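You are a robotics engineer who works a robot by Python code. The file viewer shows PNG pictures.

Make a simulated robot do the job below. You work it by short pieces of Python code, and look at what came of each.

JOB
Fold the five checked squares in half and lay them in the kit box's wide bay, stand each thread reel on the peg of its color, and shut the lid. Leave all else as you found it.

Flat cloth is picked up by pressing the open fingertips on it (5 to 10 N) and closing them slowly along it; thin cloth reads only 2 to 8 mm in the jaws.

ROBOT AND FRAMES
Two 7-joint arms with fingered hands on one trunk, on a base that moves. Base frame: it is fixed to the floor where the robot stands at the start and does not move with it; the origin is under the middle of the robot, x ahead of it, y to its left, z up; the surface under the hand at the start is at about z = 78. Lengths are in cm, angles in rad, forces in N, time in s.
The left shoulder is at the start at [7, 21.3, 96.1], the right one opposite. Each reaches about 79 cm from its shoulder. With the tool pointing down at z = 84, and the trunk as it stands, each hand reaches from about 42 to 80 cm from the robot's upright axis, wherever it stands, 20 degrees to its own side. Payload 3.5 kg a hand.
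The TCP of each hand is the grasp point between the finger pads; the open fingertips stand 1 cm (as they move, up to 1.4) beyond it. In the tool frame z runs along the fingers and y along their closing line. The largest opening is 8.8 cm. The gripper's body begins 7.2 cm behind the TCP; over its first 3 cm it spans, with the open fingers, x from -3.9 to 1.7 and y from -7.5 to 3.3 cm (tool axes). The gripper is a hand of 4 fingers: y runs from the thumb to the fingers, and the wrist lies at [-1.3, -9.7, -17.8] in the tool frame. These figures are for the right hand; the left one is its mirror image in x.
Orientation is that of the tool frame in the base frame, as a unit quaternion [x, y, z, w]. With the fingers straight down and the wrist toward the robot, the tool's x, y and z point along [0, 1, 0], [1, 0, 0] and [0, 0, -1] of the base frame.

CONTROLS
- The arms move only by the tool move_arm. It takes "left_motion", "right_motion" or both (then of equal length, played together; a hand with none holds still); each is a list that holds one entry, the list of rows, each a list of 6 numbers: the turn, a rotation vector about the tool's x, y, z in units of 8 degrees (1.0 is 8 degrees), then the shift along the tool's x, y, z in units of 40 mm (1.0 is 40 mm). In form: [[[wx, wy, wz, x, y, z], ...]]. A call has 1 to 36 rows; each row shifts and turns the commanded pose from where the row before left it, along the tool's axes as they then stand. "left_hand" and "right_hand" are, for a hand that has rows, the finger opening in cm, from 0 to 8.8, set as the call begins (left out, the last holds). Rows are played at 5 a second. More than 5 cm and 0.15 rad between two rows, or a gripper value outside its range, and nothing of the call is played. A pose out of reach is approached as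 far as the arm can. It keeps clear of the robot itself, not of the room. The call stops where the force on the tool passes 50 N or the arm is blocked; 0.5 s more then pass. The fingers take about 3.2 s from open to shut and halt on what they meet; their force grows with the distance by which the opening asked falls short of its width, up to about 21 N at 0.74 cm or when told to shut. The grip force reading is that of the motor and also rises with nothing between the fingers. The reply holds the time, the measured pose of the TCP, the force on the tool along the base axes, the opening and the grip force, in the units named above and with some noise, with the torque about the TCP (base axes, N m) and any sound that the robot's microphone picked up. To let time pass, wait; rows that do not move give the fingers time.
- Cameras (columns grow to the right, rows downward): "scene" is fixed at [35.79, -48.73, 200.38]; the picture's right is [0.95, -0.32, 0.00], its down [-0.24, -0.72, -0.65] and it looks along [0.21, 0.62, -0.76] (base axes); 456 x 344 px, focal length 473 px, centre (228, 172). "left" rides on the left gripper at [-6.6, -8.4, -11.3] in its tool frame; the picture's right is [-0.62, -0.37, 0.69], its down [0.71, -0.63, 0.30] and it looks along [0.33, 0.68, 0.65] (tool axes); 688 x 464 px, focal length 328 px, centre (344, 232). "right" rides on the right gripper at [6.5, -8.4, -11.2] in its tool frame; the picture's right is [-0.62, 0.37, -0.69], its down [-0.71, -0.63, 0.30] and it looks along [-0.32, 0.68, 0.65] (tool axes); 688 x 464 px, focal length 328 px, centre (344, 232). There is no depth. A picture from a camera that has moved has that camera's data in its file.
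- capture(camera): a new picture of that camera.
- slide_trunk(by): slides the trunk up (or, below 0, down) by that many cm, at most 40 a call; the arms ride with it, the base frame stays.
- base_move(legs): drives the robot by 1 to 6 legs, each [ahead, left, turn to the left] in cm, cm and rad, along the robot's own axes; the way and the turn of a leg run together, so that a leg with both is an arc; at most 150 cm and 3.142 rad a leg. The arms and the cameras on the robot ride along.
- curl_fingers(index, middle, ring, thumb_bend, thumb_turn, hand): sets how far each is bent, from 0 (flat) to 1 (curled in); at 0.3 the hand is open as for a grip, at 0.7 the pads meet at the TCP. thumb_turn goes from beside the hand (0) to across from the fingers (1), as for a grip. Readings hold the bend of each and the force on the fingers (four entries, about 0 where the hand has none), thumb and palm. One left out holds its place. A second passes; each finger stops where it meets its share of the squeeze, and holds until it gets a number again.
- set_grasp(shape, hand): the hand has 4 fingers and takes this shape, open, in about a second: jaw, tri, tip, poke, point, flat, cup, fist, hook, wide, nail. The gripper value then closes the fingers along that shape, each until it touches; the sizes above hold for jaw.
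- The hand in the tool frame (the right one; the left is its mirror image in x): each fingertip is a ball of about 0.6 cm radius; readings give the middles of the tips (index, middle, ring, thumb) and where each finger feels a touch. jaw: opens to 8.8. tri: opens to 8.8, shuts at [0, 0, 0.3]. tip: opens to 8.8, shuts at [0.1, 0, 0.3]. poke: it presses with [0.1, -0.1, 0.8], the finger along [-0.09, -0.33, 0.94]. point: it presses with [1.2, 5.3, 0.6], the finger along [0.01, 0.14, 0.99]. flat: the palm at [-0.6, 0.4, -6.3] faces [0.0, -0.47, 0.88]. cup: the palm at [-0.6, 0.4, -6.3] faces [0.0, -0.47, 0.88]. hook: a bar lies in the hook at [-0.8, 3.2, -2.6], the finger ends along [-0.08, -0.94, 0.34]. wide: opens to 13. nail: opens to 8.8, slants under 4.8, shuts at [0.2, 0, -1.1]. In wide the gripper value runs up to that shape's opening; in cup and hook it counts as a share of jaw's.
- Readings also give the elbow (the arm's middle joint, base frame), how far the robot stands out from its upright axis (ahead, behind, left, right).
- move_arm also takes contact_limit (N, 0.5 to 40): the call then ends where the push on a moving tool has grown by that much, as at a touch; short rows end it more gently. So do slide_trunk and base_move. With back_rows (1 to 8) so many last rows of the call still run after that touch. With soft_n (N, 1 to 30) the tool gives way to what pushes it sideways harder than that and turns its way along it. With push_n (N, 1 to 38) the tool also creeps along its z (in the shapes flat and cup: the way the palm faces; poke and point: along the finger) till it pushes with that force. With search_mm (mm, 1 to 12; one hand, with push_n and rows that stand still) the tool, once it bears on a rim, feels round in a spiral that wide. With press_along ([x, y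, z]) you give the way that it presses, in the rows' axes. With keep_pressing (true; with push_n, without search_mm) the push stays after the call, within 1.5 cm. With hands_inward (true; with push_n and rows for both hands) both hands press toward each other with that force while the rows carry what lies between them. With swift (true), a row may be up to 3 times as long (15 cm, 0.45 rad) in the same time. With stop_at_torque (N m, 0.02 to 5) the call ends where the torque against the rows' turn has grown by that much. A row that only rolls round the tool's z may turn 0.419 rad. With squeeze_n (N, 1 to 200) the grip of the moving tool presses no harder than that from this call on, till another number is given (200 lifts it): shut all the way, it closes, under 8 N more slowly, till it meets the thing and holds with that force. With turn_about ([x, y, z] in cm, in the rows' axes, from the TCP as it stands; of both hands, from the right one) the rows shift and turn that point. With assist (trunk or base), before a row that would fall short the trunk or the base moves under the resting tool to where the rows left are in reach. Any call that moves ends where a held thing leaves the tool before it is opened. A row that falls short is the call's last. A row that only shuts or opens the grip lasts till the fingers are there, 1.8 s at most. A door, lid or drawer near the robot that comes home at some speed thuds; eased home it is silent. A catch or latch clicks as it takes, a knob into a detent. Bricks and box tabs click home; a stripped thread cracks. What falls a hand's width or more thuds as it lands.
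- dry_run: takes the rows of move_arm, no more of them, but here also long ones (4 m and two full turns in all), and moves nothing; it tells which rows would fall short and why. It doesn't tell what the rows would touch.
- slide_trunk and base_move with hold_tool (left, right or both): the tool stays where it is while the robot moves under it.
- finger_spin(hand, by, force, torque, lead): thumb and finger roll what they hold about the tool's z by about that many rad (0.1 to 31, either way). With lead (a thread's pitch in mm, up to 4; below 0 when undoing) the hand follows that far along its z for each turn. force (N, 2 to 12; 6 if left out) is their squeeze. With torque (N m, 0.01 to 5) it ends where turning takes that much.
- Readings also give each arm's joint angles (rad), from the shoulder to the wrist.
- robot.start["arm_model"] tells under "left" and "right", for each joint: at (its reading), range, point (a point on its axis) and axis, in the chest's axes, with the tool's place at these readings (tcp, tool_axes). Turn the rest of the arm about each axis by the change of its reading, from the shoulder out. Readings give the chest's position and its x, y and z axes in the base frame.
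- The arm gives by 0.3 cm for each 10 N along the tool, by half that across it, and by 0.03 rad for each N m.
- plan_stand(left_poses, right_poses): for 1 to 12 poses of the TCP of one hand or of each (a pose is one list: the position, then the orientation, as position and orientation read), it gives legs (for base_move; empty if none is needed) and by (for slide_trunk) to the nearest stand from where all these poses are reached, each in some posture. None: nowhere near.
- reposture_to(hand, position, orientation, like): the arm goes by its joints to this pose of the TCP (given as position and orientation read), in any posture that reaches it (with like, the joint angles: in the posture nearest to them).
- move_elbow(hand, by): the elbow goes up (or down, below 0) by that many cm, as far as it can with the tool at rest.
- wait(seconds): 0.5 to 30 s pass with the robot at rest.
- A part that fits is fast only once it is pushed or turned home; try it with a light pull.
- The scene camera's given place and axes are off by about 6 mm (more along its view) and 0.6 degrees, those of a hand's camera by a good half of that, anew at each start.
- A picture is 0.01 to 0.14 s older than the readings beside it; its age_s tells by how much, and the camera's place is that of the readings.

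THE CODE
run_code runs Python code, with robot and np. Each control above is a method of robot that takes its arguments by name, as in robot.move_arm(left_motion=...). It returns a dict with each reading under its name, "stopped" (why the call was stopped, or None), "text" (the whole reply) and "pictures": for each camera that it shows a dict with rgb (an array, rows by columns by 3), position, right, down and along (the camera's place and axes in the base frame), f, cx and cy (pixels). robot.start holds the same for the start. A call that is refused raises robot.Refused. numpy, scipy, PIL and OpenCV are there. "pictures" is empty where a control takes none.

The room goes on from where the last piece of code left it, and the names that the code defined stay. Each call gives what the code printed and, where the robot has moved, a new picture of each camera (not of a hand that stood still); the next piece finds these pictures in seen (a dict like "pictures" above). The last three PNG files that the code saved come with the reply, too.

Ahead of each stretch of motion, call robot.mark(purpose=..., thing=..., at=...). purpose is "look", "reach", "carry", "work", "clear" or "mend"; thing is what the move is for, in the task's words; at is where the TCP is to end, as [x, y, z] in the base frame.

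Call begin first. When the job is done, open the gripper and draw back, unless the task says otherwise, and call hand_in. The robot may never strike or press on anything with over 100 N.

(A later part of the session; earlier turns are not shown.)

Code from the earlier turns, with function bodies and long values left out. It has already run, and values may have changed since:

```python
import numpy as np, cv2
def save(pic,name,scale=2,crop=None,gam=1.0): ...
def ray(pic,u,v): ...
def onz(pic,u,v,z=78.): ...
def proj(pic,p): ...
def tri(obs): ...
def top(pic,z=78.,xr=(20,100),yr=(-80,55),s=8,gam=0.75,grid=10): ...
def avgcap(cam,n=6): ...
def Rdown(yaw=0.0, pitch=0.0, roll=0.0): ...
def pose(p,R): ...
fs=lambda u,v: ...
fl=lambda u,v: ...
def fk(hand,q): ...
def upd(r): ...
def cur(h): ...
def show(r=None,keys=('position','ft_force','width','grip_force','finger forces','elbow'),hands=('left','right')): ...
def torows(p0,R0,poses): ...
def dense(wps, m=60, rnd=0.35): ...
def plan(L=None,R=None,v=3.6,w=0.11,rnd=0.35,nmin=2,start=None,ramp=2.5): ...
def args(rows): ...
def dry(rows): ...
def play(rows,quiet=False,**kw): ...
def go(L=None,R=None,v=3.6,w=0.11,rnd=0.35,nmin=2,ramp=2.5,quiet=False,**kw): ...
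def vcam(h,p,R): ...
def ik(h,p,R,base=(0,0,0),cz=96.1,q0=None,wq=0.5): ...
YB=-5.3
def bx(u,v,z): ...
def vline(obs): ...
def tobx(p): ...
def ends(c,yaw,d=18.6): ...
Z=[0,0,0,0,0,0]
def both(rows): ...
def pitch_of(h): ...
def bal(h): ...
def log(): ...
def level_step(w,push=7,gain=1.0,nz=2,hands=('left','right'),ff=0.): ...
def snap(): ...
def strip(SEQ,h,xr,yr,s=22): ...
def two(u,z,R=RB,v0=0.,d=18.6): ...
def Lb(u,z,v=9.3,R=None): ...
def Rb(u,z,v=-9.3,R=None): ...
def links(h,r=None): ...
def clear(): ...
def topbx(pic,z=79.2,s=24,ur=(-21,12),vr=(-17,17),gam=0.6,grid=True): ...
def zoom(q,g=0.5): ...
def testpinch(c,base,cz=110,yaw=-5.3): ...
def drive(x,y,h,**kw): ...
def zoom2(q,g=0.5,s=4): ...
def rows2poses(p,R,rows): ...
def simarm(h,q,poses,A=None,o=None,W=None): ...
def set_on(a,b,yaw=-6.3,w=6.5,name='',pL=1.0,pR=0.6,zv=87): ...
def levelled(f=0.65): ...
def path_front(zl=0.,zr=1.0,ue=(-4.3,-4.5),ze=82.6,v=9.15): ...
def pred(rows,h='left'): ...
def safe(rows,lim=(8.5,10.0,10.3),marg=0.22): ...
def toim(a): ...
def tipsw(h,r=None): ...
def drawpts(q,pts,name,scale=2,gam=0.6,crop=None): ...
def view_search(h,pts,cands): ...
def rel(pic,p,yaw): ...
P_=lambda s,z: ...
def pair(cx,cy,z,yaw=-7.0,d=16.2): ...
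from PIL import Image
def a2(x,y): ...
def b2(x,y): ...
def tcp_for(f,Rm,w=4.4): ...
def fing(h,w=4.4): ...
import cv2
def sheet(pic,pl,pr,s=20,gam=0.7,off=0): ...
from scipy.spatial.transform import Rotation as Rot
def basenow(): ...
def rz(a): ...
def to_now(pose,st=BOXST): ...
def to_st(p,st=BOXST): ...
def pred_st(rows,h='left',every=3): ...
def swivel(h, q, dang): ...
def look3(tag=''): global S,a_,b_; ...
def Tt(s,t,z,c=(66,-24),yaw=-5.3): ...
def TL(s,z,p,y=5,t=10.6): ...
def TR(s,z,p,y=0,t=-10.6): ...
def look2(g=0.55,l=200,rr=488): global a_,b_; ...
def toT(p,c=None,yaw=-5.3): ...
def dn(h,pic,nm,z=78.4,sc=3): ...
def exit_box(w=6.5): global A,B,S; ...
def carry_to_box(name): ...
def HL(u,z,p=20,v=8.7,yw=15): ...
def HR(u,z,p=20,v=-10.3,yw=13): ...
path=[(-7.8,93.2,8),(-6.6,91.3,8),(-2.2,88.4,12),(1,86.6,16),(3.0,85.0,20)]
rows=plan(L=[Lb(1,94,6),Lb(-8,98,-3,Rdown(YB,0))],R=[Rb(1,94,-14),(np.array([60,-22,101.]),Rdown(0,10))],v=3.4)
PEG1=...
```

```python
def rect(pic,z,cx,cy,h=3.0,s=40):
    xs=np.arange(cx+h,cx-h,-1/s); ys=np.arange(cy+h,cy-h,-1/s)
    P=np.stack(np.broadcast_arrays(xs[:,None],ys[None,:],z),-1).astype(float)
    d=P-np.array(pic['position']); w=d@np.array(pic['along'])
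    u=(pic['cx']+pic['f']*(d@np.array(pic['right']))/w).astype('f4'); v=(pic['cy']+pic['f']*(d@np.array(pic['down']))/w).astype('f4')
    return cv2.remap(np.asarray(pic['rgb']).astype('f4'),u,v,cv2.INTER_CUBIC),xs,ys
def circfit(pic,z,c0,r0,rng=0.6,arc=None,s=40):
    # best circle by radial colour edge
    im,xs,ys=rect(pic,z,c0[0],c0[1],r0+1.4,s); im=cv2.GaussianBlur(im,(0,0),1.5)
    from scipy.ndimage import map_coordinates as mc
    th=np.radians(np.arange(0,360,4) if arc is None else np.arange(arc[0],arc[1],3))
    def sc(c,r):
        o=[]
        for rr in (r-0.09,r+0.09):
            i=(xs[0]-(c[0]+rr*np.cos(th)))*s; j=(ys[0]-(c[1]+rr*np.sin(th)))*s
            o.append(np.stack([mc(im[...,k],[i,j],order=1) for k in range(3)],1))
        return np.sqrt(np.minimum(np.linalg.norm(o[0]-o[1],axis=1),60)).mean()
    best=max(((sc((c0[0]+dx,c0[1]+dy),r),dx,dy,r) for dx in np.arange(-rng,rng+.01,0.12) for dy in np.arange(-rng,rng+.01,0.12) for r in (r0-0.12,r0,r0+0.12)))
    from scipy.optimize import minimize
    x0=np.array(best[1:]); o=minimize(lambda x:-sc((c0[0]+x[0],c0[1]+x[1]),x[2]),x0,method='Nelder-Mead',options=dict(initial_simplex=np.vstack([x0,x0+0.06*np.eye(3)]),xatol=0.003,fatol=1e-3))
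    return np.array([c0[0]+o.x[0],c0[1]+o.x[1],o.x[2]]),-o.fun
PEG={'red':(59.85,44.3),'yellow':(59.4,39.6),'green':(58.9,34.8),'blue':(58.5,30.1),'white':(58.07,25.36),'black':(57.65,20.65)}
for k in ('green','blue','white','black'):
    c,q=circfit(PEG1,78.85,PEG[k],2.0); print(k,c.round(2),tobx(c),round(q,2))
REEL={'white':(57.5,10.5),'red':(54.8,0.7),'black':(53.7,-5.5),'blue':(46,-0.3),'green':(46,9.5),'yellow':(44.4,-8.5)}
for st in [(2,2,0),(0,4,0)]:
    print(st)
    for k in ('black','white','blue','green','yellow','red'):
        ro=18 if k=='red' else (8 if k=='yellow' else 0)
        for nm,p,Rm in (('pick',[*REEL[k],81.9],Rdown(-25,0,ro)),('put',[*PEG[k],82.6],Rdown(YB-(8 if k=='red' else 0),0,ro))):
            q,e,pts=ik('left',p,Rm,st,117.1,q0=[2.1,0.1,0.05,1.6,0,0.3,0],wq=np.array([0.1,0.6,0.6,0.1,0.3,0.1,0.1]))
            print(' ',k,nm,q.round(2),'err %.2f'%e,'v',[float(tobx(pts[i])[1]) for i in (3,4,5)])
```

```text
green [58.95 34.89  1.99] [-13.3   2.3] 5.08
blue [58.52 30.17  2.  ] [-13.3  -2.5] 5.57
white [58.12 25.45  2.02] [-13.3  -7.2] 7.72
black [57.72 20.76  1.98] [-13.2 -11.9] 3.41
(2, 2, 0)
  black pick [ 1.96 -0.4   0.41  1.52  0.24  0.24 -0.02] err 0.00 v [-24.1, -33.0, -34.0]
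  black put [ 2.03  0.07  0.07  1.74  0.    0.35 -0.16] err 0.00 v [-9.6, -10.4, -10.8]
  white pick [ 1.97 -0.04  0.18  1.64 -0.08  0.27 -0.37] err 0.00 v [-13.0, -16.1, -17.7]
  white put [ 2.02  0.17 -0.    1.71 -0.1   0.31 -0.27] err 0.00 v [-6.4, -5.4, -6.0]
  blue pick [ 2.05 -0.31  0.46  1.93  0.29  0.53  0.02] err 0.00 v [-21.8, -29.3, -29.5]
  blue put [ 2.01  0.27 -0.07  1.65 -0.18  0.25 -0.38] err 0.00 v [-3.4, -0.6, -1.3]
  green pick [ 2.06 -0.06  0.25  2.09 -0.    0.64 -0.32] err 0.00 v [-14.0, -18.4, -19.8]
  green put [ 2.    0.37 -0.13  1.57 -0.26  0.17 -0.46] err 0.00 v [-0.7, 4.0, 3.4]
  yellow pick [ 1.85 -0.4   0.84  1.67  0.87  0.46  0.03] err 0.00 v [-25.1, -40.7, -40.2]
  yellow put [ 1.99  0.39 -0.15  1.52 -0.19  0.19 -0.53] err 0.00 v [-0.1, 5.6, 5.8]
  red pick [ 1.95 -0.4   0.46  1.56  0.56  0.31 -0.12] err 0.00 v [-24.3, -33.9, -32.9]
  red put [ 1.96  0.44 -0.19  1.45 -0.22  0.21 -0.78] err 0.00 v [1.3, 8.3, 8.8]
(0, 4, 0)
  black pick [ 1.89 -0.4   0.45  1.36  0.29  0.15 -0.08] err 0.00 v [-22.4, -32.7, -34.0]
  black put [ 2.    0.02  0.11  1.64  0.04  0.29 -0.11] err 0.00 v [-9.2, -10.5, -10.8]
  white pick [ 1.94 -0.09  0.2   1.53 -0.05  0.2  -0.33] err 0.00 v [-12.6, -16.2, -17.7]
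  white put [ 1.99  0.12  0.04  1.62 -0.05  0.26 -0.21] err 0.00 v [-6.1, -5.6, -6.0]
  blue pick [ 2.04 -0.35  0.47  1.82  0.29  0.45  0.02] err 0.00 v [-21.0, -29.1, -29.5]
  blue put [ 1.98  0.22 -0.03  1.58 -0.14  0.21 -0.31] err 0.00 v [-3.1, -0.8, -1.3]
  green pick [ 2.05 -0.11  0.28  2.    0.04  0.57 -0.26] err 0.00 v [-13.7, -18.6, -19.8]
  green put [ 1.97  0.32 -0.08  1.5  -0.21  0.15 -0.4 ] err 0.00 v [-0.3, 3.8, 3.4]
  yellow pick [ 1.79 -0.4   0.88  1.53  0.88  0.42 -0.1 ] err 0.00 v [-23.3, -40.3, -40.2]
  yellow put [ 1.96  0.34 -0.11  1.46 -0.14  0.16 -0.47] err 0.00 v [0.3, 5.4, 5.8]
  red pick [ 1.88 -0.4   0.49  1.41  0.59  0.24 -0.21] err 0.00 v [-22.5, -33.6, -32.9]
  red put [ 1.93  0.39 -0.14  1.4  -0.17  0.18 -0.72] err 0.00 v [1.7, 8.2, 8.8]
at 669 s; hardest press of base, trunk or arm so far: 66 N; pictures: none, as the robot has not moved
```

```python
PEG={'black':(57.70,20.74),'white':(58.12,25.45),'blue':(58.53,30.17),'green':(58.95,34.89),'yellow':(59.37,39.6),'red':(59.79,44.32)}
for st in [(2,-9,0)]:
    print(st)
    for k in ('black','white','blue','green','yellow','red'):
        ro=15 if k=='red' else 0
        for nm,p,Rm in (('pick',[*REEL[k],81.9],Rdown(-15,0,ro)),('put',[*PEG[k],82.6],Rdown(YB-(8 if k=='red' else 0),0,ro))):
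            q,e,pts=ik('left',p,Rm,st,117.1,q0=[2.1,0.2,0.05,1.6,0,0.3,0],wq=np.array([0.1,0.6,0.6,0.1,0.3,0.1,0.1]))
            print(' ',k,nm,q.round(2),'err %.2f'%e,'v',[float(tobx(pts[i])[1]) for i in (3,4,5)])
```

```text
(2, -9, 0)
  black pick [ 2.   -0.17  0.35  1.76  0.24  0.4  -0.02] err 0.00 v [-28.4, -35.2, -35.6]
  black put [ 2.03  0.35 -0.06  1.67 -0.18  0.25 -0.46] err 0.00 v [-12.3, -9.9, -10.7]
  white pick [ 2.    0.19  0.08  1.71 -0.12  0.3  -0.45] err 0.00 v [-17.1, -17.9, -19.3]
  white put [ 2.01  0.44 -0.11  1.58 -0.25  0.16 -0.53] err 0.00 v [-9.7, -5.4, -5.9]
  blue pick [ 2.05 -0.06  0.32  2.11  0.22  0.68 -0.06] err 0.00 v [-25.1, -30.9, -31.1]
  blue put [ 1.98  0.53 -0.14  1.45 -0.3   0.06 -0.59] err 0.00 v [-7.5, -1.0, -1.2]
  green pick [ 2.07  0.23  0.05  2.16 -0.17  0.66 -0.55] err 0.00 v [-15.9, -19.0, -21.3]
  green put [ 1.93  0.62 -0.15  1.29 -0.36 -0.06 -0.62] err 0.00 v [-5.5, 3.3, 3.5]
  yellow pick [ 2.04 -0.29  0.52  2.03  0.5   0.6   0.27] err 0.00 v [-32.4, -40.4, -39.4]
  yellow put [ 1.84  0.7  -0.12  1.09 -0.41 -0.2  -0.62] err 0.00 v [-3.8, 7.4, 8.3]
  red pick [ 2.   -0.19  0.33  1.77  0.46  0.43 -0.07] err 0.00 v [-29.0, -35.2, -33.9]
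  red put [ 1.81  0.7  -0.14  1.03 -0.36 -0.13 -0.88] err 0.00 v [-3.6, 8.3, 9.7]
at 669 s; hardest press of base, trunk or arm so far: 66 N; pictures: none, as the robot has not moved
```

```python
robot.mark(purpose='reach',thing='black thread reel',at=[53.7,-5.5,89])
r=drive(2,-9,0)
r=upd(robot.set_grasp(shape='tri',hand='left'))
RL_A=avgcap('left',3)
Rp=Rdown(YB-8,0)
rows=plan(L=[([53.0,-5.3,90],Rp)],v=3.2)
d=robot.dry_run(**args(rows))['text']; print(d[:300])
if d.startswith('every'):
    r=play(rows,left_hand=5.0,quiet=True); log()
    RL_B=avgcap('left',4)
    p,Rm=cur('left'); print(np.round((np.array(tipsw('left'))-p)@Rm,2))
    save(RL_A,'a.png',1.5,None,0.6); save(RL_B,'b.png',1.5,None,0.6)
```

```text
t 671.4 stopped: None | base [1.72, -8.79, -0.004] chest z 117.14 out [57.0, 26.0, 31.0, 56.0]
  left {'position': [53.81, 10.64, 98.05], 'ft_force': [0.4, 0.0, 0.0], 'width': 2.78, 'elbow': [27.31, 16.5, 140.1]}
  right {'position': [49.68, -40.35, 100.86], 'ft_force': [-0.8, -0.4, 0.6], 'width': 2.72, 'elbow': [16.7, -58.3, 123.49]}
  >> ['hardest press of base, trunk or arm so far: 66 N', 'stops so far: 2']
every row is in reach
left fingertips at the last pose, as now bent (base frame): [[57.3, -6.9, 89.7], [58.0, -5.6, 89.7], [52.9, -2.9, 94.6], [48.1, -4.0, 89.8]]
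t676.6 | l w4.99 z89.95 p-0.2 F[0.6, -0.2, 0.0] y0.0 f(3.09,0.43,0.26) th(-3.07,0.17) | r w2.72 z100.85 p9.9 F[-0.5, 0.1, 1.3] y0.0 f(1.90,0.26,0.31) th(-1.95,0.21) 
[[-0.78  3.08  0.43]
 [ 0.63  3.1   0.26]
 [ 2.09 -0.56 -4.58]
 [-0.01 -3.07  0.17]]
at 677 s; hardest press of base, trunk or arm so far: 66 N; pictures: scene, right, left, a.png, b.png
```

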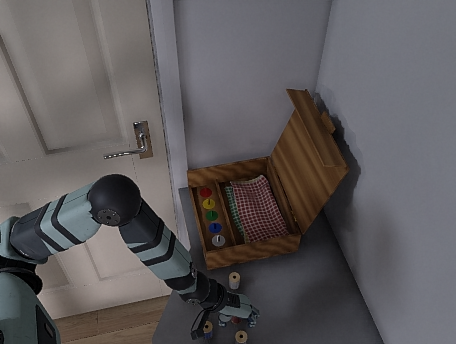

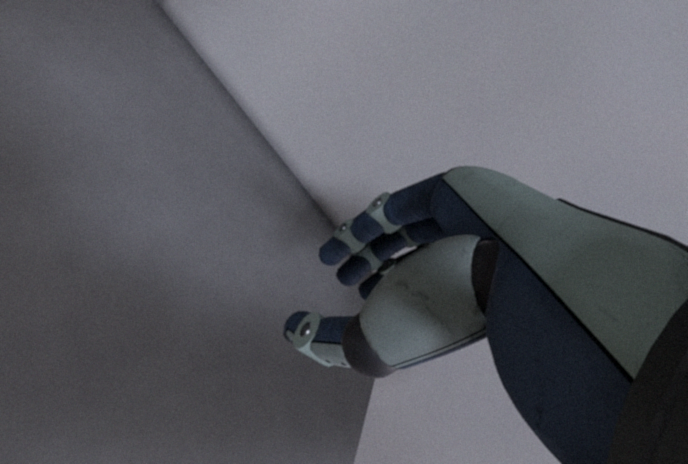

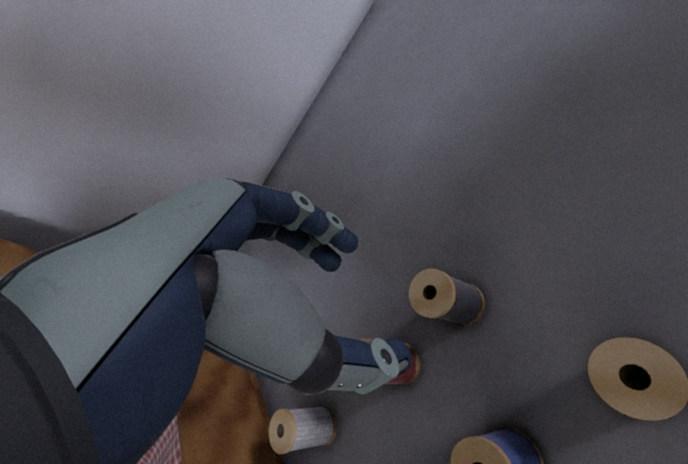

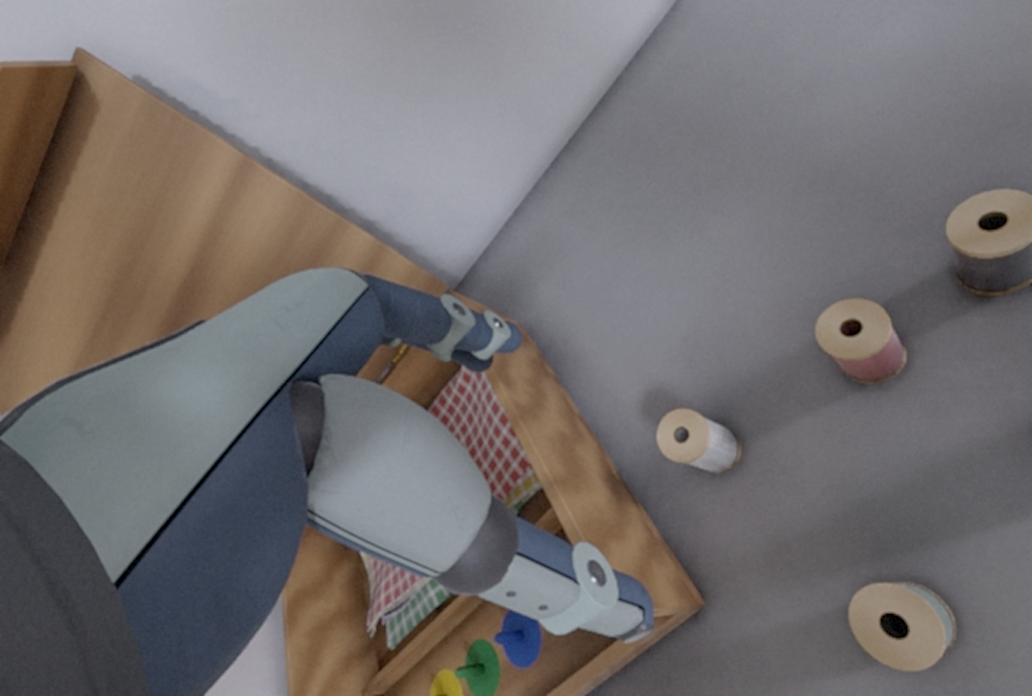

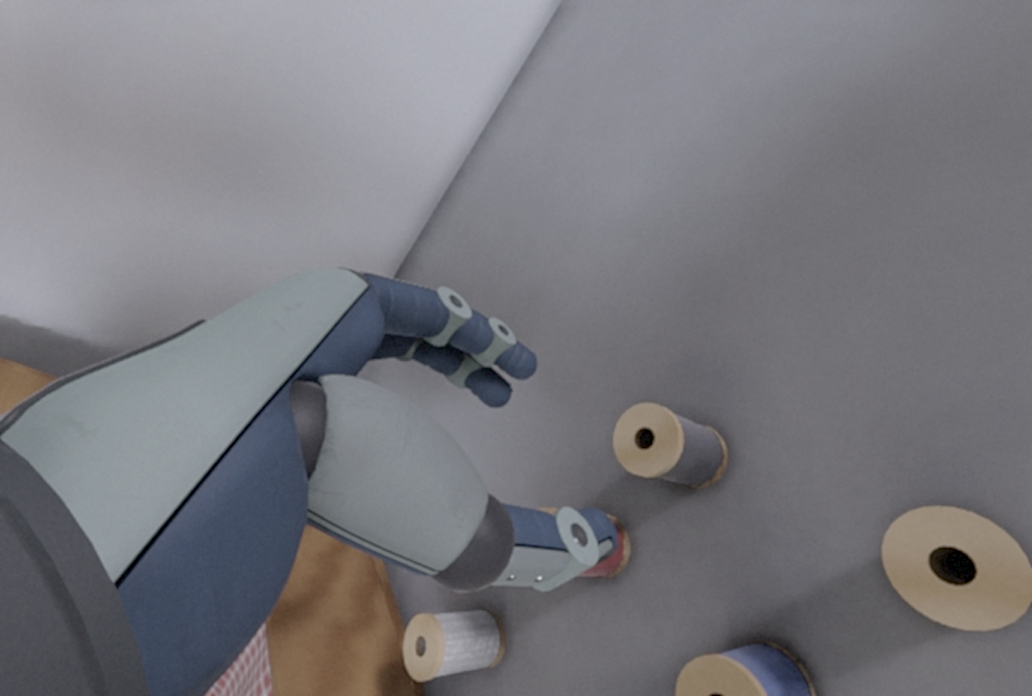

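```python
print('black',tri([(RL_A,992/1.5,221/1.5),(RL_B,645/1.5,438/1.5)]))
print('white',tri([(RL_A,681/1.5,435/1.5),(RL_B,420/1.5,647/1.5)]))
for z in (82.6,82.8,83.0):
    print(z)
    for k,pic,nm in (('black',RL_A,'A'),('black',RL_B,'B'),('white',RL_A,'A'),('white',RL_B,'B'),('red',RL_A,'A'),('green',RL_A,'A'),('yellow',RL_B,'B')):
        c,q=circfit(pic,z,REEL[k],1.6,rng=0.84); print('  ',k,nm,c.round(2),round(q,1))
```

```text
black (array([54.3 , -5.85, 82.75]), array([0., 0.]))
white (array([57.99, 10.45, 83.03]), array([0.01, 0.01]))
82.6
   black A [54.38 -5.88  1.54] 6.1
   black B [54.36 -5.82  1.62] 7.4
   white A [58.16 10.49  1.59] 7.0
   white B [58.4  10.95  1.62] 6.1
   red A [55.48  0.82  1.58] 7.1
   green A [46.24  9.69  1.57] 7.1
   yellow B [44.73 -8.59  1.53] 7.7
82.8
   black A [54.26 -5.79  1.55] 6.1
   black B [54.24 -5.86  1.6 ] 7.4
   white A [58.05 10.44  1.58] 7.0
   white B [58.24 10.73  1.6 ] 6.2
   red A [55.41  0.85  1.57] 7.1
   green A [46.24  9.65  1.56] 7.1
   yellow B [44.73 -8.59  1.52] 7.7
83.0
   black A [54.27 -5.72  1.49] 6.1
   black B [54.12 -5.9   1.59] 7.4
   white A [57.95 10.4   1.57] 7.0
   white B [58.08 10.51  1.58] 6.2
   red A [55.33  0.88  1.55] 7.1
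   green A [46.22  9.62  1.55] 7.1
   yellow B [44.72 -8.59  1.5 ] 7.7
at 677 s; hardest press of base, trunk or arm so far: 66 N; pictures: none, as the robot has not moved
```

```python
REEL={'black':(54.27,-5.83),'white':(58.05,10.45),'red':(55.41,0.85),'green':(46.24,9.65),'yellow':(44.73,-8.59),'blue':(46.4,-0.3)}
ZG=81.75
robot.mark(purpose='reach',thing='black thread reel',at=[*REEL['black'],ZG])
r=go(L=[([*REEL['black'],85.5],Rp),([*REEL['black'],ZG],Rp)],v=1.8,quiet=True); log()
G0=avgcap('left',4)
c,q=circfit(G0,82.8,REEL['black'],1.6,rng=0.48); p,Rm=cur('left'); print(c,q,p,(np.r_[c[:2],82.8]-p)@Rm)
T=np.array(tipsw('left'))
th=np.linspace(0,6.28,24)
drawpts(G0,[(t,(255,0,0)) for t in T]+[(np.array([c[0]+c[2]*np.cos(a),c[1]+c[2]*np.sin(a),82.8]),(0,255,0)) for a in th]+[(np.array([c[0]+c[2]*np.cos(a),c[1]+c[2]*np.sin(a),78.1]),(0,255,255)) for a in th],'a.png',4,0.6,(270,180,490,400))
```

```text
t678.3 | l w4.99 z81.75 p0.2 F[0.6, -0.1, 0.2] y0.0 f(3.09,0.43,0.26) th(-3.07,0.17) | r w2.72 z100.85 p9.9 F[-0.7, -0.3, 1.1] y0.0 f(1.90,0.26,0.31) th(-1.95,0.21) 
[54.19103189 -5.88274102  1.66091396] 5.801656246185303 [54.29 -5.93 81.75] [ 0.02073737 -0.10386679 -1.05038552]
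at 678 s; hardest press of base, trunk or arm so far: 66 N; pictures: scene, left, a.png
```

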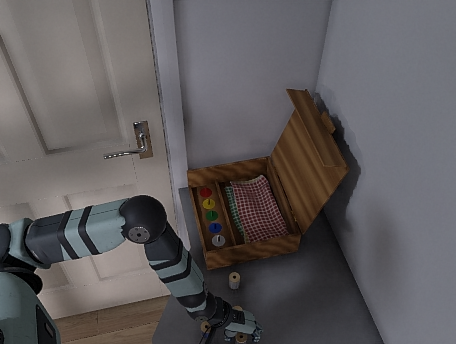

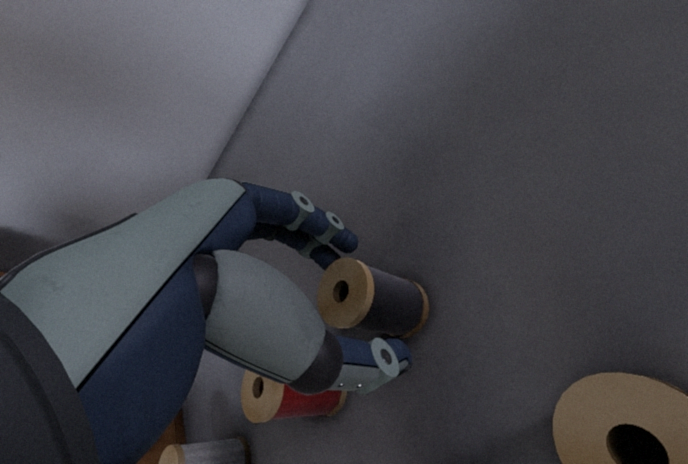

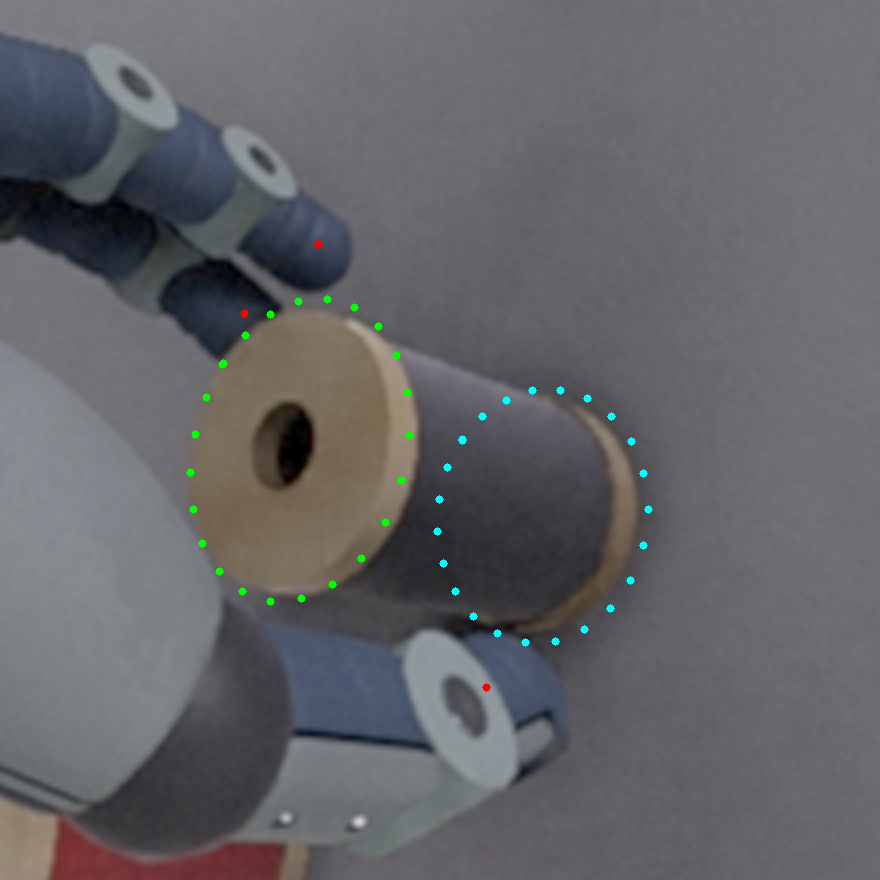

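```python
print(tri([(RL_B,430,292),(G0,340.75,291)]),tri([(RL_A,992/1.5,221/1.5),(RL_B,430,292),(G0,340.75,291)]))
r=upd(robot.move_arm(left_motion=[[Z]*4],left_hand=1.5)); log(); print(r['left_finger forces'],r['left_grip_force'])
G1=avgcap('left',4); save(G1,'a.png',4,(270,180,490,400),0.6)
```

```text
(array([54.18, -5.88, 82.95]), array([0.01, 0.01])) (array([54.28, -5.83, 82.82]), array([0.01, 0.03, 0.02]))
t680.4 | l w2.11 z81.76 p0.1 F[0.5, -0.1, 0.3] y0.0 f(1.68,0.24,0.21) th(-1.72,0.18) | r w2.72 z100.85 p9.9 F[-0.5, -0.4, 1.1] y0.0 f(1.90,0.26,0.31) th(-1.95,0.21) 
[8.6, 7.7, 0.0, 0.0, 16.1, 0.1] 17.0
at 680 s; hardest press of base, trunk or arm so far: 66 N; pictures: scene, left, a.png
```

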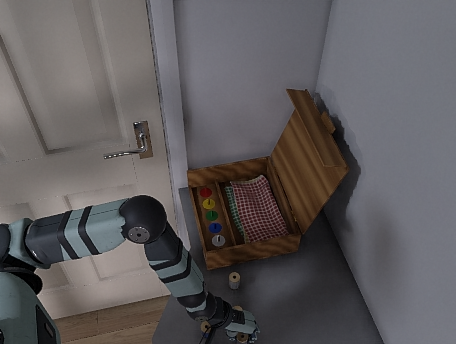

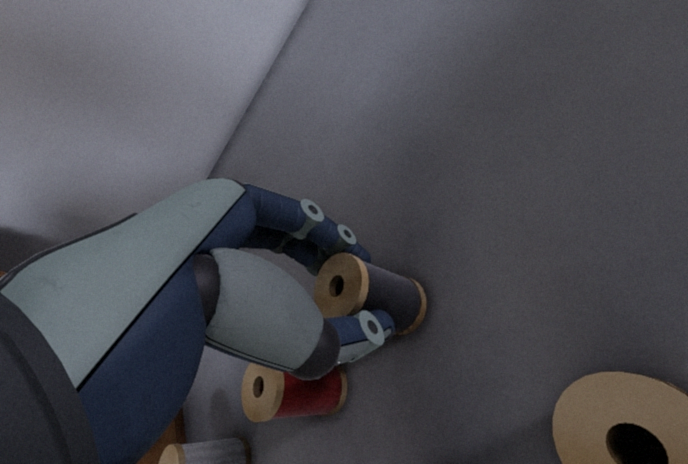

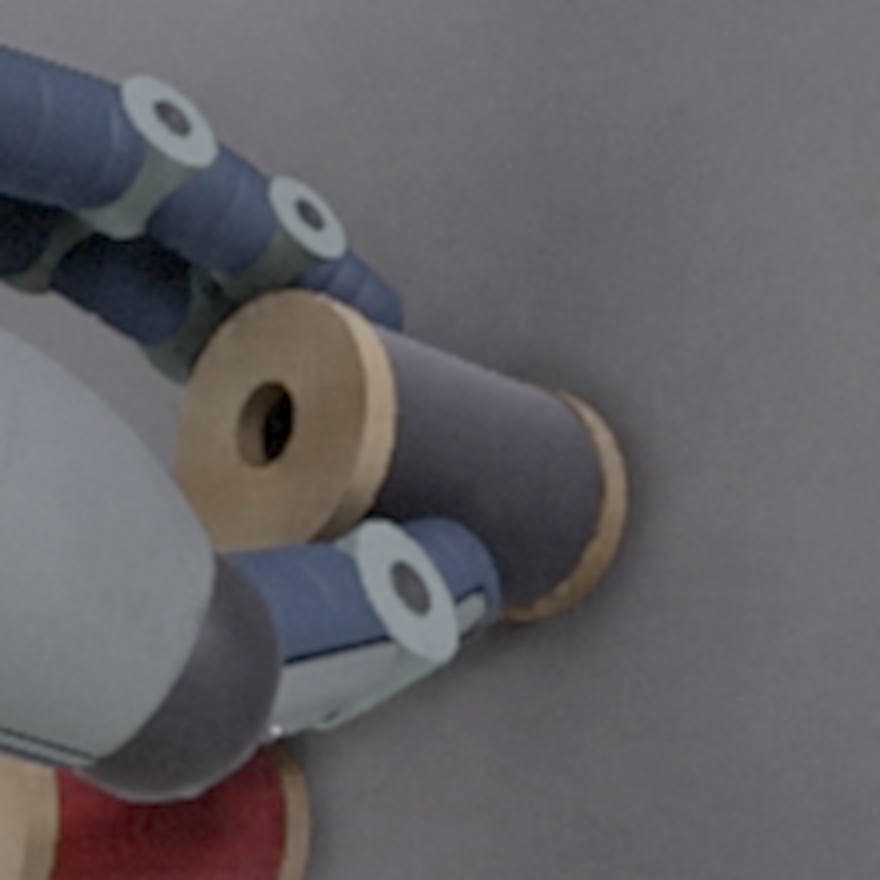

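```python
def toolpic(pic,p,Rm):
    R0=Rdown(0,0); M=R0@Rm.T; q=dict(pic)
    q['position']=M@(np.array(pic['position'])-p)
    for k in ('right','down','along'): q[k]=M@np.array(pic[k])
    return q
def fixfit(pic,z,c0,r,arc,rng=0.5,s=40,sign=0):
    from scipy.ndimage import map_coordinates as mc
    from scipy.optimize import minimize
    im,xs,ys=rect(pic,z,c0[0],c0[1],r+1.4,s); im=cv2.GaussianBlur(im,(0,0),1.2)
    wood=(im[...,0]-im[...,2])-1.2*np.abs(im[...,0]-im[...,2]-1.9*(im[...,0]-im[...,1]))*0
    th=np.radians(np.arange(arc[0],arc[1],3))
    def sc(c):
        o=[]
        for rr in (r-0.1,r+0.1):
            i=(xs[0]-(c[0]+rr*np.cos(th)))*s; j=(ys[0]-(c[1]+rr*np.sin(th)))*s
            o.append(np.stack([mc(im[...,k],[i,j],order=1) for k in range(3)],1))
        d=o[0]-o[1]
        if sign: return (sign*d.sum(1)).mean()
        return np.sqrt(np.minimum(np.linalg.norm(d,axis=1),60)).mean()
    b=max((sc((c0[0]+dx,c0[1]+dy)),dx,dy) for dx in np.arange(-rng,rng+.01,0.05) for dy in np.arange(-rng,rng+.01,0.05))
    return np.array([c0[0]+b[1],c0[1]+b[2]]),b[0]
def inhand(pic,p,Rm,zt=1.15,zb=-3.65,name=None):
    q=toolpic(pic,p,Rm)
    t,st=fixfit(q,zt,(0,0),0.45,(0,360),0.6,sign=-1)
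    b,sb=fixfit(q,zb,t,1.58,(185,290),0.45,sign=1)
    if name:
        th=np.linspace(0,6.28,30)
        drawpts(q,[(np.array([t[0]+0.45*np.cos(a),t[1]+0.45*np.sin(a),zt]),(0,255,0)) for a in th[::3]]+[(np.array([t[0]+1.58*np.cos(a),t[1]+1.58*np.sin(a),zt]),(0,255,0)) for a in th]+[(np.array([b[0]+1.58*np.cos(a),b[1]+1.58*np.sin(a),zb]),(0,255,255)) for a in th],name,4,0.6,(290,210,490,390))
    return t.round(2),b.round(2),round(st),round(sb)
p,Rm=cur('left')
print('G0',inhand(G0,p,Rm,name='g0.png')); print('G1',inhand(G1,p,Rm))
Rq=Rdown(YB,0)
def carry_reel(k,Rq,off=(0,0),zh=85.8,v=3.2):
    p,Rm=cur('left'); t=np.array(PEG[k])-off
    way=[(p+[0,0,6.5],Rm),([*(0.65*p[:2]+0.35*t),92.3],None),([*t,92.3],Rq),([*t,zh],Rq)]
    from scipy.spatial.transform import Slerp
    way[1]=(way[1][0],Slerp([0,1],Rot.from_matrix(np.array([Rm,Rq])))(0.35).as_matrix())
    rows=plan(L=way,v=v)
    P=np.array([x[0] for x in rows2poses(p,Rm,rows['left'])]); vv=np.array([tobx(x)[1] for x in P]); uu=np.array([tobx(x)[0] for x in P])
    m=(vv>-17.6)&(vv<-12.9)&(uu>-21); print('rows',len(P),'lowest over the wall',P[m,2].min() if m.any() else None)
    if m.any() and P[m,2].min()<90.8: return False
    if not safe(rows): return False
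    robot.mark(purpose='carry',thing=k+' thread reel',at=[float(PEG[k][0]),float(PEG[k][1]),82.5])
    r=play(rows,quiet=True); log(); return not r['stopped']
ok=carry_reel('black',Rq,off=(0.25,0.05))
if ok:
    G2=avgcap('left',4); p,Rm=cur('left'); print('G2',inhand(G2,p,Rm,name='a.png'))
```

```text
G0 (array([-0.05,  0.05]), array([0.05, 0.1 ]), 129, 72)
G1 (array([0.35, 0.15]), array([0.25, 0.1 ]), 122, 97)
rows 15 lowest over the wall 92.15101613442195
pred max v [-11.5 -10.  -10.7] end q [ 2.14  0.4  -0.03  1.73 -0.12  0.21 -0.49] least margin 0.21 at j2
NEAR A JOINT LIMIT BY THE WALL
at 680 s; hardest press of base, trunk or arm so far: 66 N; pictures: scene, g0.png
```

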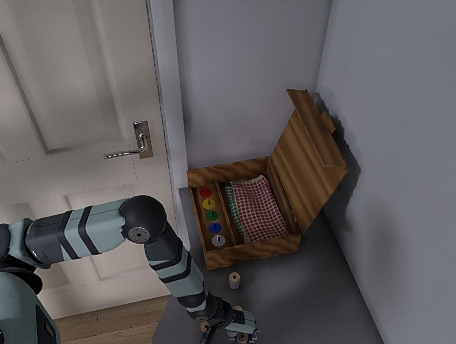

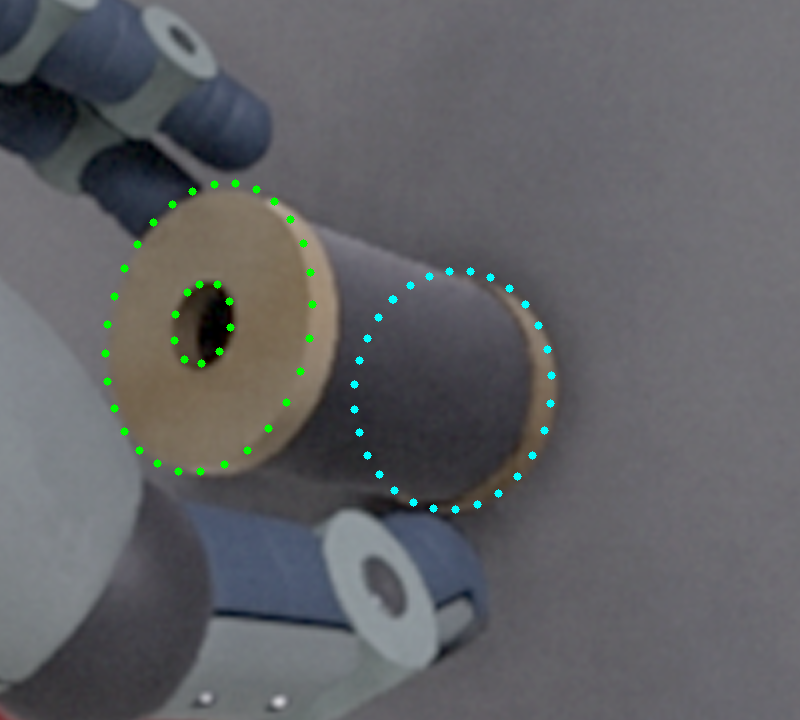

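```python
_safe=safe
def safe(rows,lim=(8.5,10.0,10.3),marg=0.12): return _safe(rows,lim,marg)
ok=carry_reel('black',Rdown(YB,1.5),off=(0.25,0.05))
def hover_meas(k):
    global G2
    G2=avgcap('left',5); p,Rm=cur('left')
    t,b,st,sb=inhand(G2,p,Rm,name='a.png'); b=b-[0.1,0.05]
    R0=Rdown(0,0); W=lambda c,z:p+Rm@R0.T@np.array([c[0],c[1],z])
    tw,bw=W(t,1.15),W(b,-3.65)
    c,q=fixfit(G2,78.85,PEG[k],2.0,(0,360),0.4)
    print('in hand',t,b,st,sb,'| top',tw.round(2),'bottom',bw.round(2),'tilt',np.degrees((tw-bw)[:2]/4.8).round(1),'| disc',c.round(2),round(q,1),'plan',PEG[k])
    th=np.linspace(0,6.28,24)
    drawpts(G2,[(np.array([c[0]+2*np.cos(a),c[1]+2*np.sin(a),78.85]),(255,0,255)) for a in th]+[(np.array([*c,81.1]),(0,255,0)),(np.array([*c,78.85]),(0,255,0))],'b.png',4,0.5,(330,220,550,420))
    return tw,bw,c
if ok: tw,bw,c=hover_meas('black')
```

```text
rows 15 lowest over the wall 92.15101613442195
pred max v [-11.3  -9.9 -10.7] end q [ 2.14  0.41 -0.04  1.75 -0.14  0.25 -0.51] least margin 0.21 at j2
t684.5 | l w2.14 z85.86 p1.8 F[0.5, -0.1, 0.0] y0.0 f(1.71,0.25,0.21) th(-1.72,0.18) | r w2.72 z100.86 p9.9 F[-0.6, -0.2, 0.9] y0.0 f(1.90,0.26,0.31) th(-1.95,0.21) 
in hand [0.35 0.15] [0.1  0.05] 113 42 | top [57.81 20.74 87.02] bottom [57.7  20.65 82.21] tilt [1.3 1. ] | disc [57.75 20.84] 3.1 plan (57.7, 20.74)
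at 685 s; hardest press of base, trunk or arm so far: 66 N; pictures: scene, left, a.png, b.png
```

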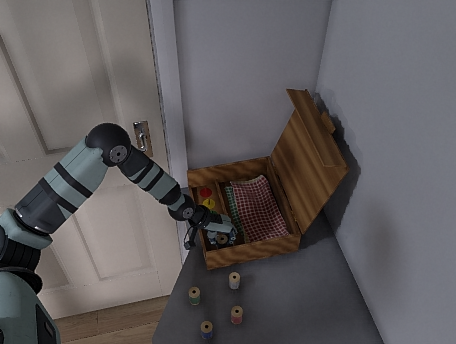

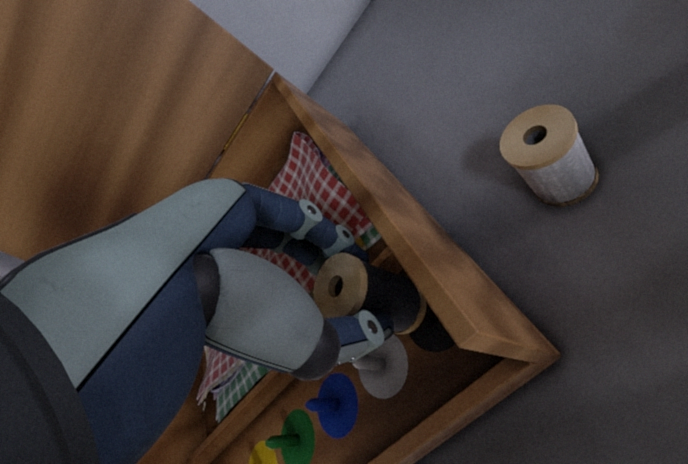

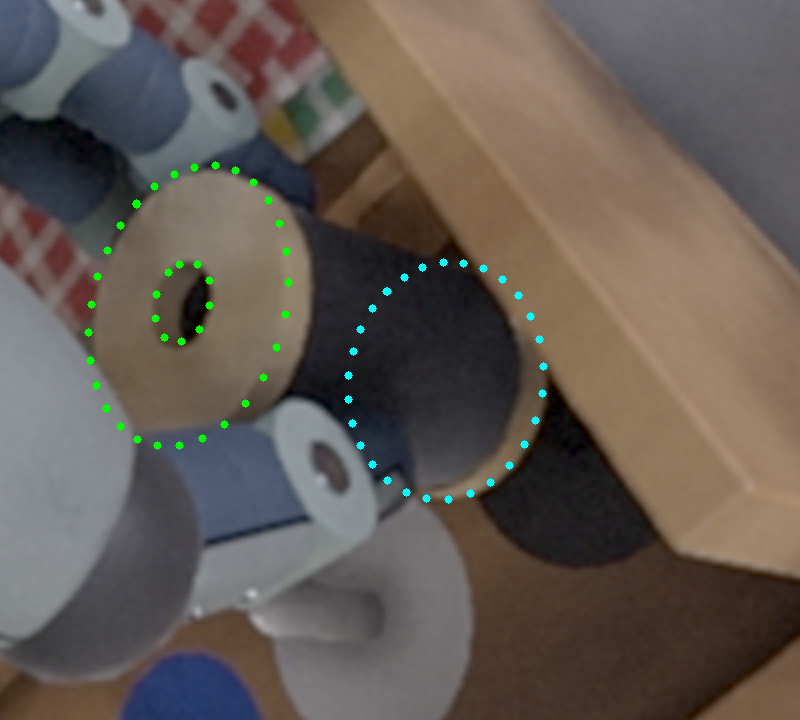

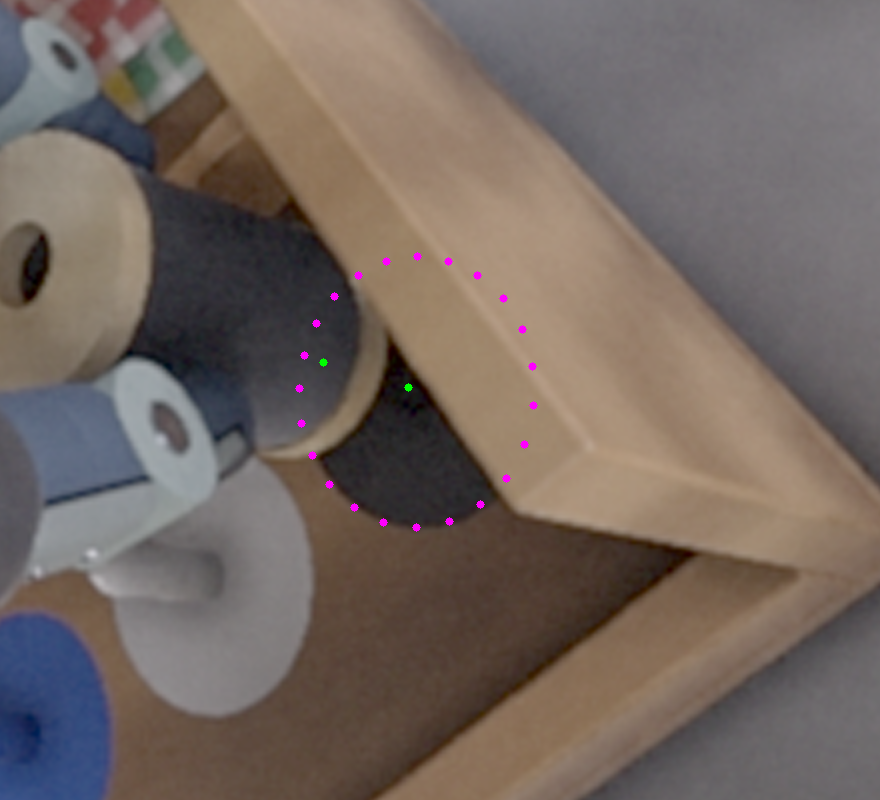

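```python
for k in ('white','blue'): print(k,fixfit(G2,78.85,PEG[k],2.0,(0,360),0.4),PEG[k])
def lower_on(k,c,bw,tw):
    p,Rm=cur('left'); ax=(tw-bw)/np.linalg.norm(tw-bw)
    rv=np.cross(ax,[0,0,1.])*0.7; Rc=Rot.from_rotvec(rv).as_matrix()
    Rn=Rc@Rm; off=Rc@(bw-p)
    t=np.array([c[0],c[1],0])-[off[0],off[1],0]
    rows=plan(L=[([t[0],t[1],81.6-off[2]],Rn),([t[0],t[1],78.6-off[2]],Rn)],v=0.5,ramp=1)
    r=play(rows,contact_limit=5,quiet=True); log()
    p,Rm=cur('left'); print('stopped:',r['stopped'],'| reel bottom z %.2f'%(p[2]+off[2]),r['left_ft_force'],r.get('sound'))
    return p[2]+off[2]
zb=lower_on('black',(57.73,20.8),bw,tw)
```

```text
white (array([58.12, 25.55]), np.float32(6.170885)) (58.12, 25.45)
blue (array([58.63, 30.37]), np.float32(6.180651)) (58.53, 30.17)
t686.5 | l w2.14 z82.45 p2.6 F[0.2, -0.4, 4.0] y-2.9 f(1.68,0.30,0.31) th(-1.72,0.18) | r w2.72 z100.88 p9.9 F[-0.3, -0.3, 0.8] y0.0 f(1.90,0.26,0.31) th(-1.95,0.21) 
stopped: None | reel bottom z 78.81 [0.2, -0.4, 4.0] None
at 687 s; hardest press of base, trunk or arm so far: 66 N; pictures: scene, left
```

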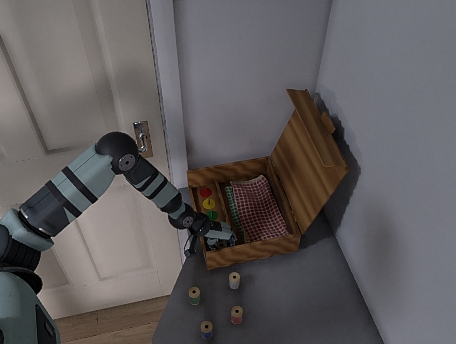

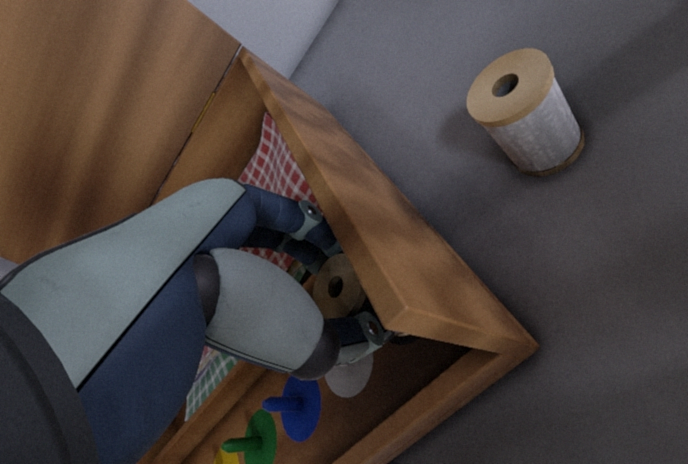

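```python
def leave_and_reach(kprev,k,Rp,w=4.8):
    p,Rm=cur('left')
    robot.mark(purpose='clear',thing=kprev+' thread reel',at=[float(p[0]),float(p[1]),89.])
    upd(robot.move_arm(left_motion=[[[0,0,0,0,0,-0.02]]+[Z]*2],left_hand=w)); log()
    p,Rm=cur('left'); t=np.array(REEL[k])
    from scipy.spatial.transform import Slerp
    sl=Slerp([0,1],Rot.from_matrix(np.array([Rm,Rp])))
    way=[(p+[0,0,7.5],Rm),([*(0.35*p[:2]+0.65*t),90.2],sl(0.65).as_matrix()),([*t,88.5],Rp),([*t,ZG],Rp)]
    rows=plan(L=way,v=3.2)
    P=np.array([x[0] for x in rows2poses(p,Rm,rows['left'])]); B_=np.array([tobx(x) for x in P])
    m=(B_[:,1]>-18.5)&(B_[:,1]<-13)&(B_[:,0]>-22); print('rows',len(P),'lowest over the wall',P[m,2].min() if m.any() else None)
    if m.any() and P[m,2].min()<88.3: return False
    if not safe(rows): return False
    robot.mark(purpose='reach',thing=k+' thread reel',at=[float(t[0]),float(t[1]),ZG])
    r=play(rows,quiet=True); log()
    if r['stopped']: return False
    global G0
    G0=avgcap('left',3); p,Rm=cur('left'); q=inhand(G0,p,Rm,name='g0.png'); print('before grip',q)
    return np.abs(q[0]).max()<0.45 and q[2]>40
def grip():
    r=upd(robot.move_arm(left_motion=[[Z]*3],left_hand=1.5)); log(); print(r['left_finger forces'])
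    G1=avgcap('left',3); p,Rm=cur('left'); q=inhand(G1,p,Rm); print('gripped',q)
    return r['left_finger forces'][4]>6 and r['left_width']>1.7
ok=leave_and_reach('black','white',Rdown(YB-5,0))
if ok: ok=grip()
if ok: ok=carry_reel('white',Rdown(YB,2),off=(0.25,0.0))
if ok: tw,bw,c=hover_meas('white')
```

```text
t688.3 | l w4.74 z82.27 p2.3 F[0.5, -0.2, 0.2] y0.0 f(3.02,0.30,0.24) th(-3.07,0.17) | r w2.72 z100.86 p9.9 F[-0.6, 0.0, 0.7] y0.0 f(1.90,0.26,0.31) th(-1.95,0.21) 
rows 10 lowest over the wall 89.89252485627611
pred max v [-11.3  -9.9 -10.9] end q [ 1.99  0.19  0.11  1.69 -0.04  0.32 -0.36] least margin 0.59 at j2
t690.7 | l w4.74 z81.77 p0.1 F[0.6, -0.1, 0.2] y0.0 f(3.02,0.30,0.24) th(-3.07,0.17) | r w2.72 z100.86 p9.9 F[-0.7, -0.1, 1.1] y0.0 f(1.90,0.26,0.31) th(-1.95,0.21) 
before grip (array([-0.1 , -0.05]), array([0.15, 0.25]), 109, 91)
t692.6 | l w1.98 z81.76 p0.1 F[0.7, -0.2, 0.3] y0.0 f(1.57,0.33,0.25) th(-1.75,0.16) | r w2.72 z100.85 p9.9 F[-0.5, -0.1, 1.0] y0.0 f(1.90,0.26,0.31) th(-1.95,0.21) 
[9.5, 9.4, 0.0, 0.1, 16.2, 0.0]
gripped (array([ 0.2 , -0.05]), array([0.4 , 0.25]), 85, 86)
rows 11 lowest over the wall 91.74173689140329
pred max v [-8.5 -5.3 -6. ] end q [ 2.13  0.51 -0.09  1.66 -0.2   0.17 -0.6 ] least margin 0.60 at j2
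t695.3 | l w1.95 z85.75 p2.1 F[0.6, -0.2, -0.1] y0.0 f(1.57,0.33,0.25) th(-1.73,0.20) | r w2.72 z100.88 p9.9 F[-0.4, -0.2, 0.9] y0.0 f(1.90,0.26,0.31) th(-1.95,0.21) 
in hand [ 0.1  -0.05] [0.3 0.2] 98 66 | top [57.83 25.48 86.9 ] bottom [58.23 25.68 82.11] tilt [-4.8 -2.5] | disc [58.07 25.45] 6.0 plan (58.12, 25.45)
at 695 s; hardest press of base, trunk or arm so far: 66 N; pictures: scene, left, g0.png, a.png, b.png
```

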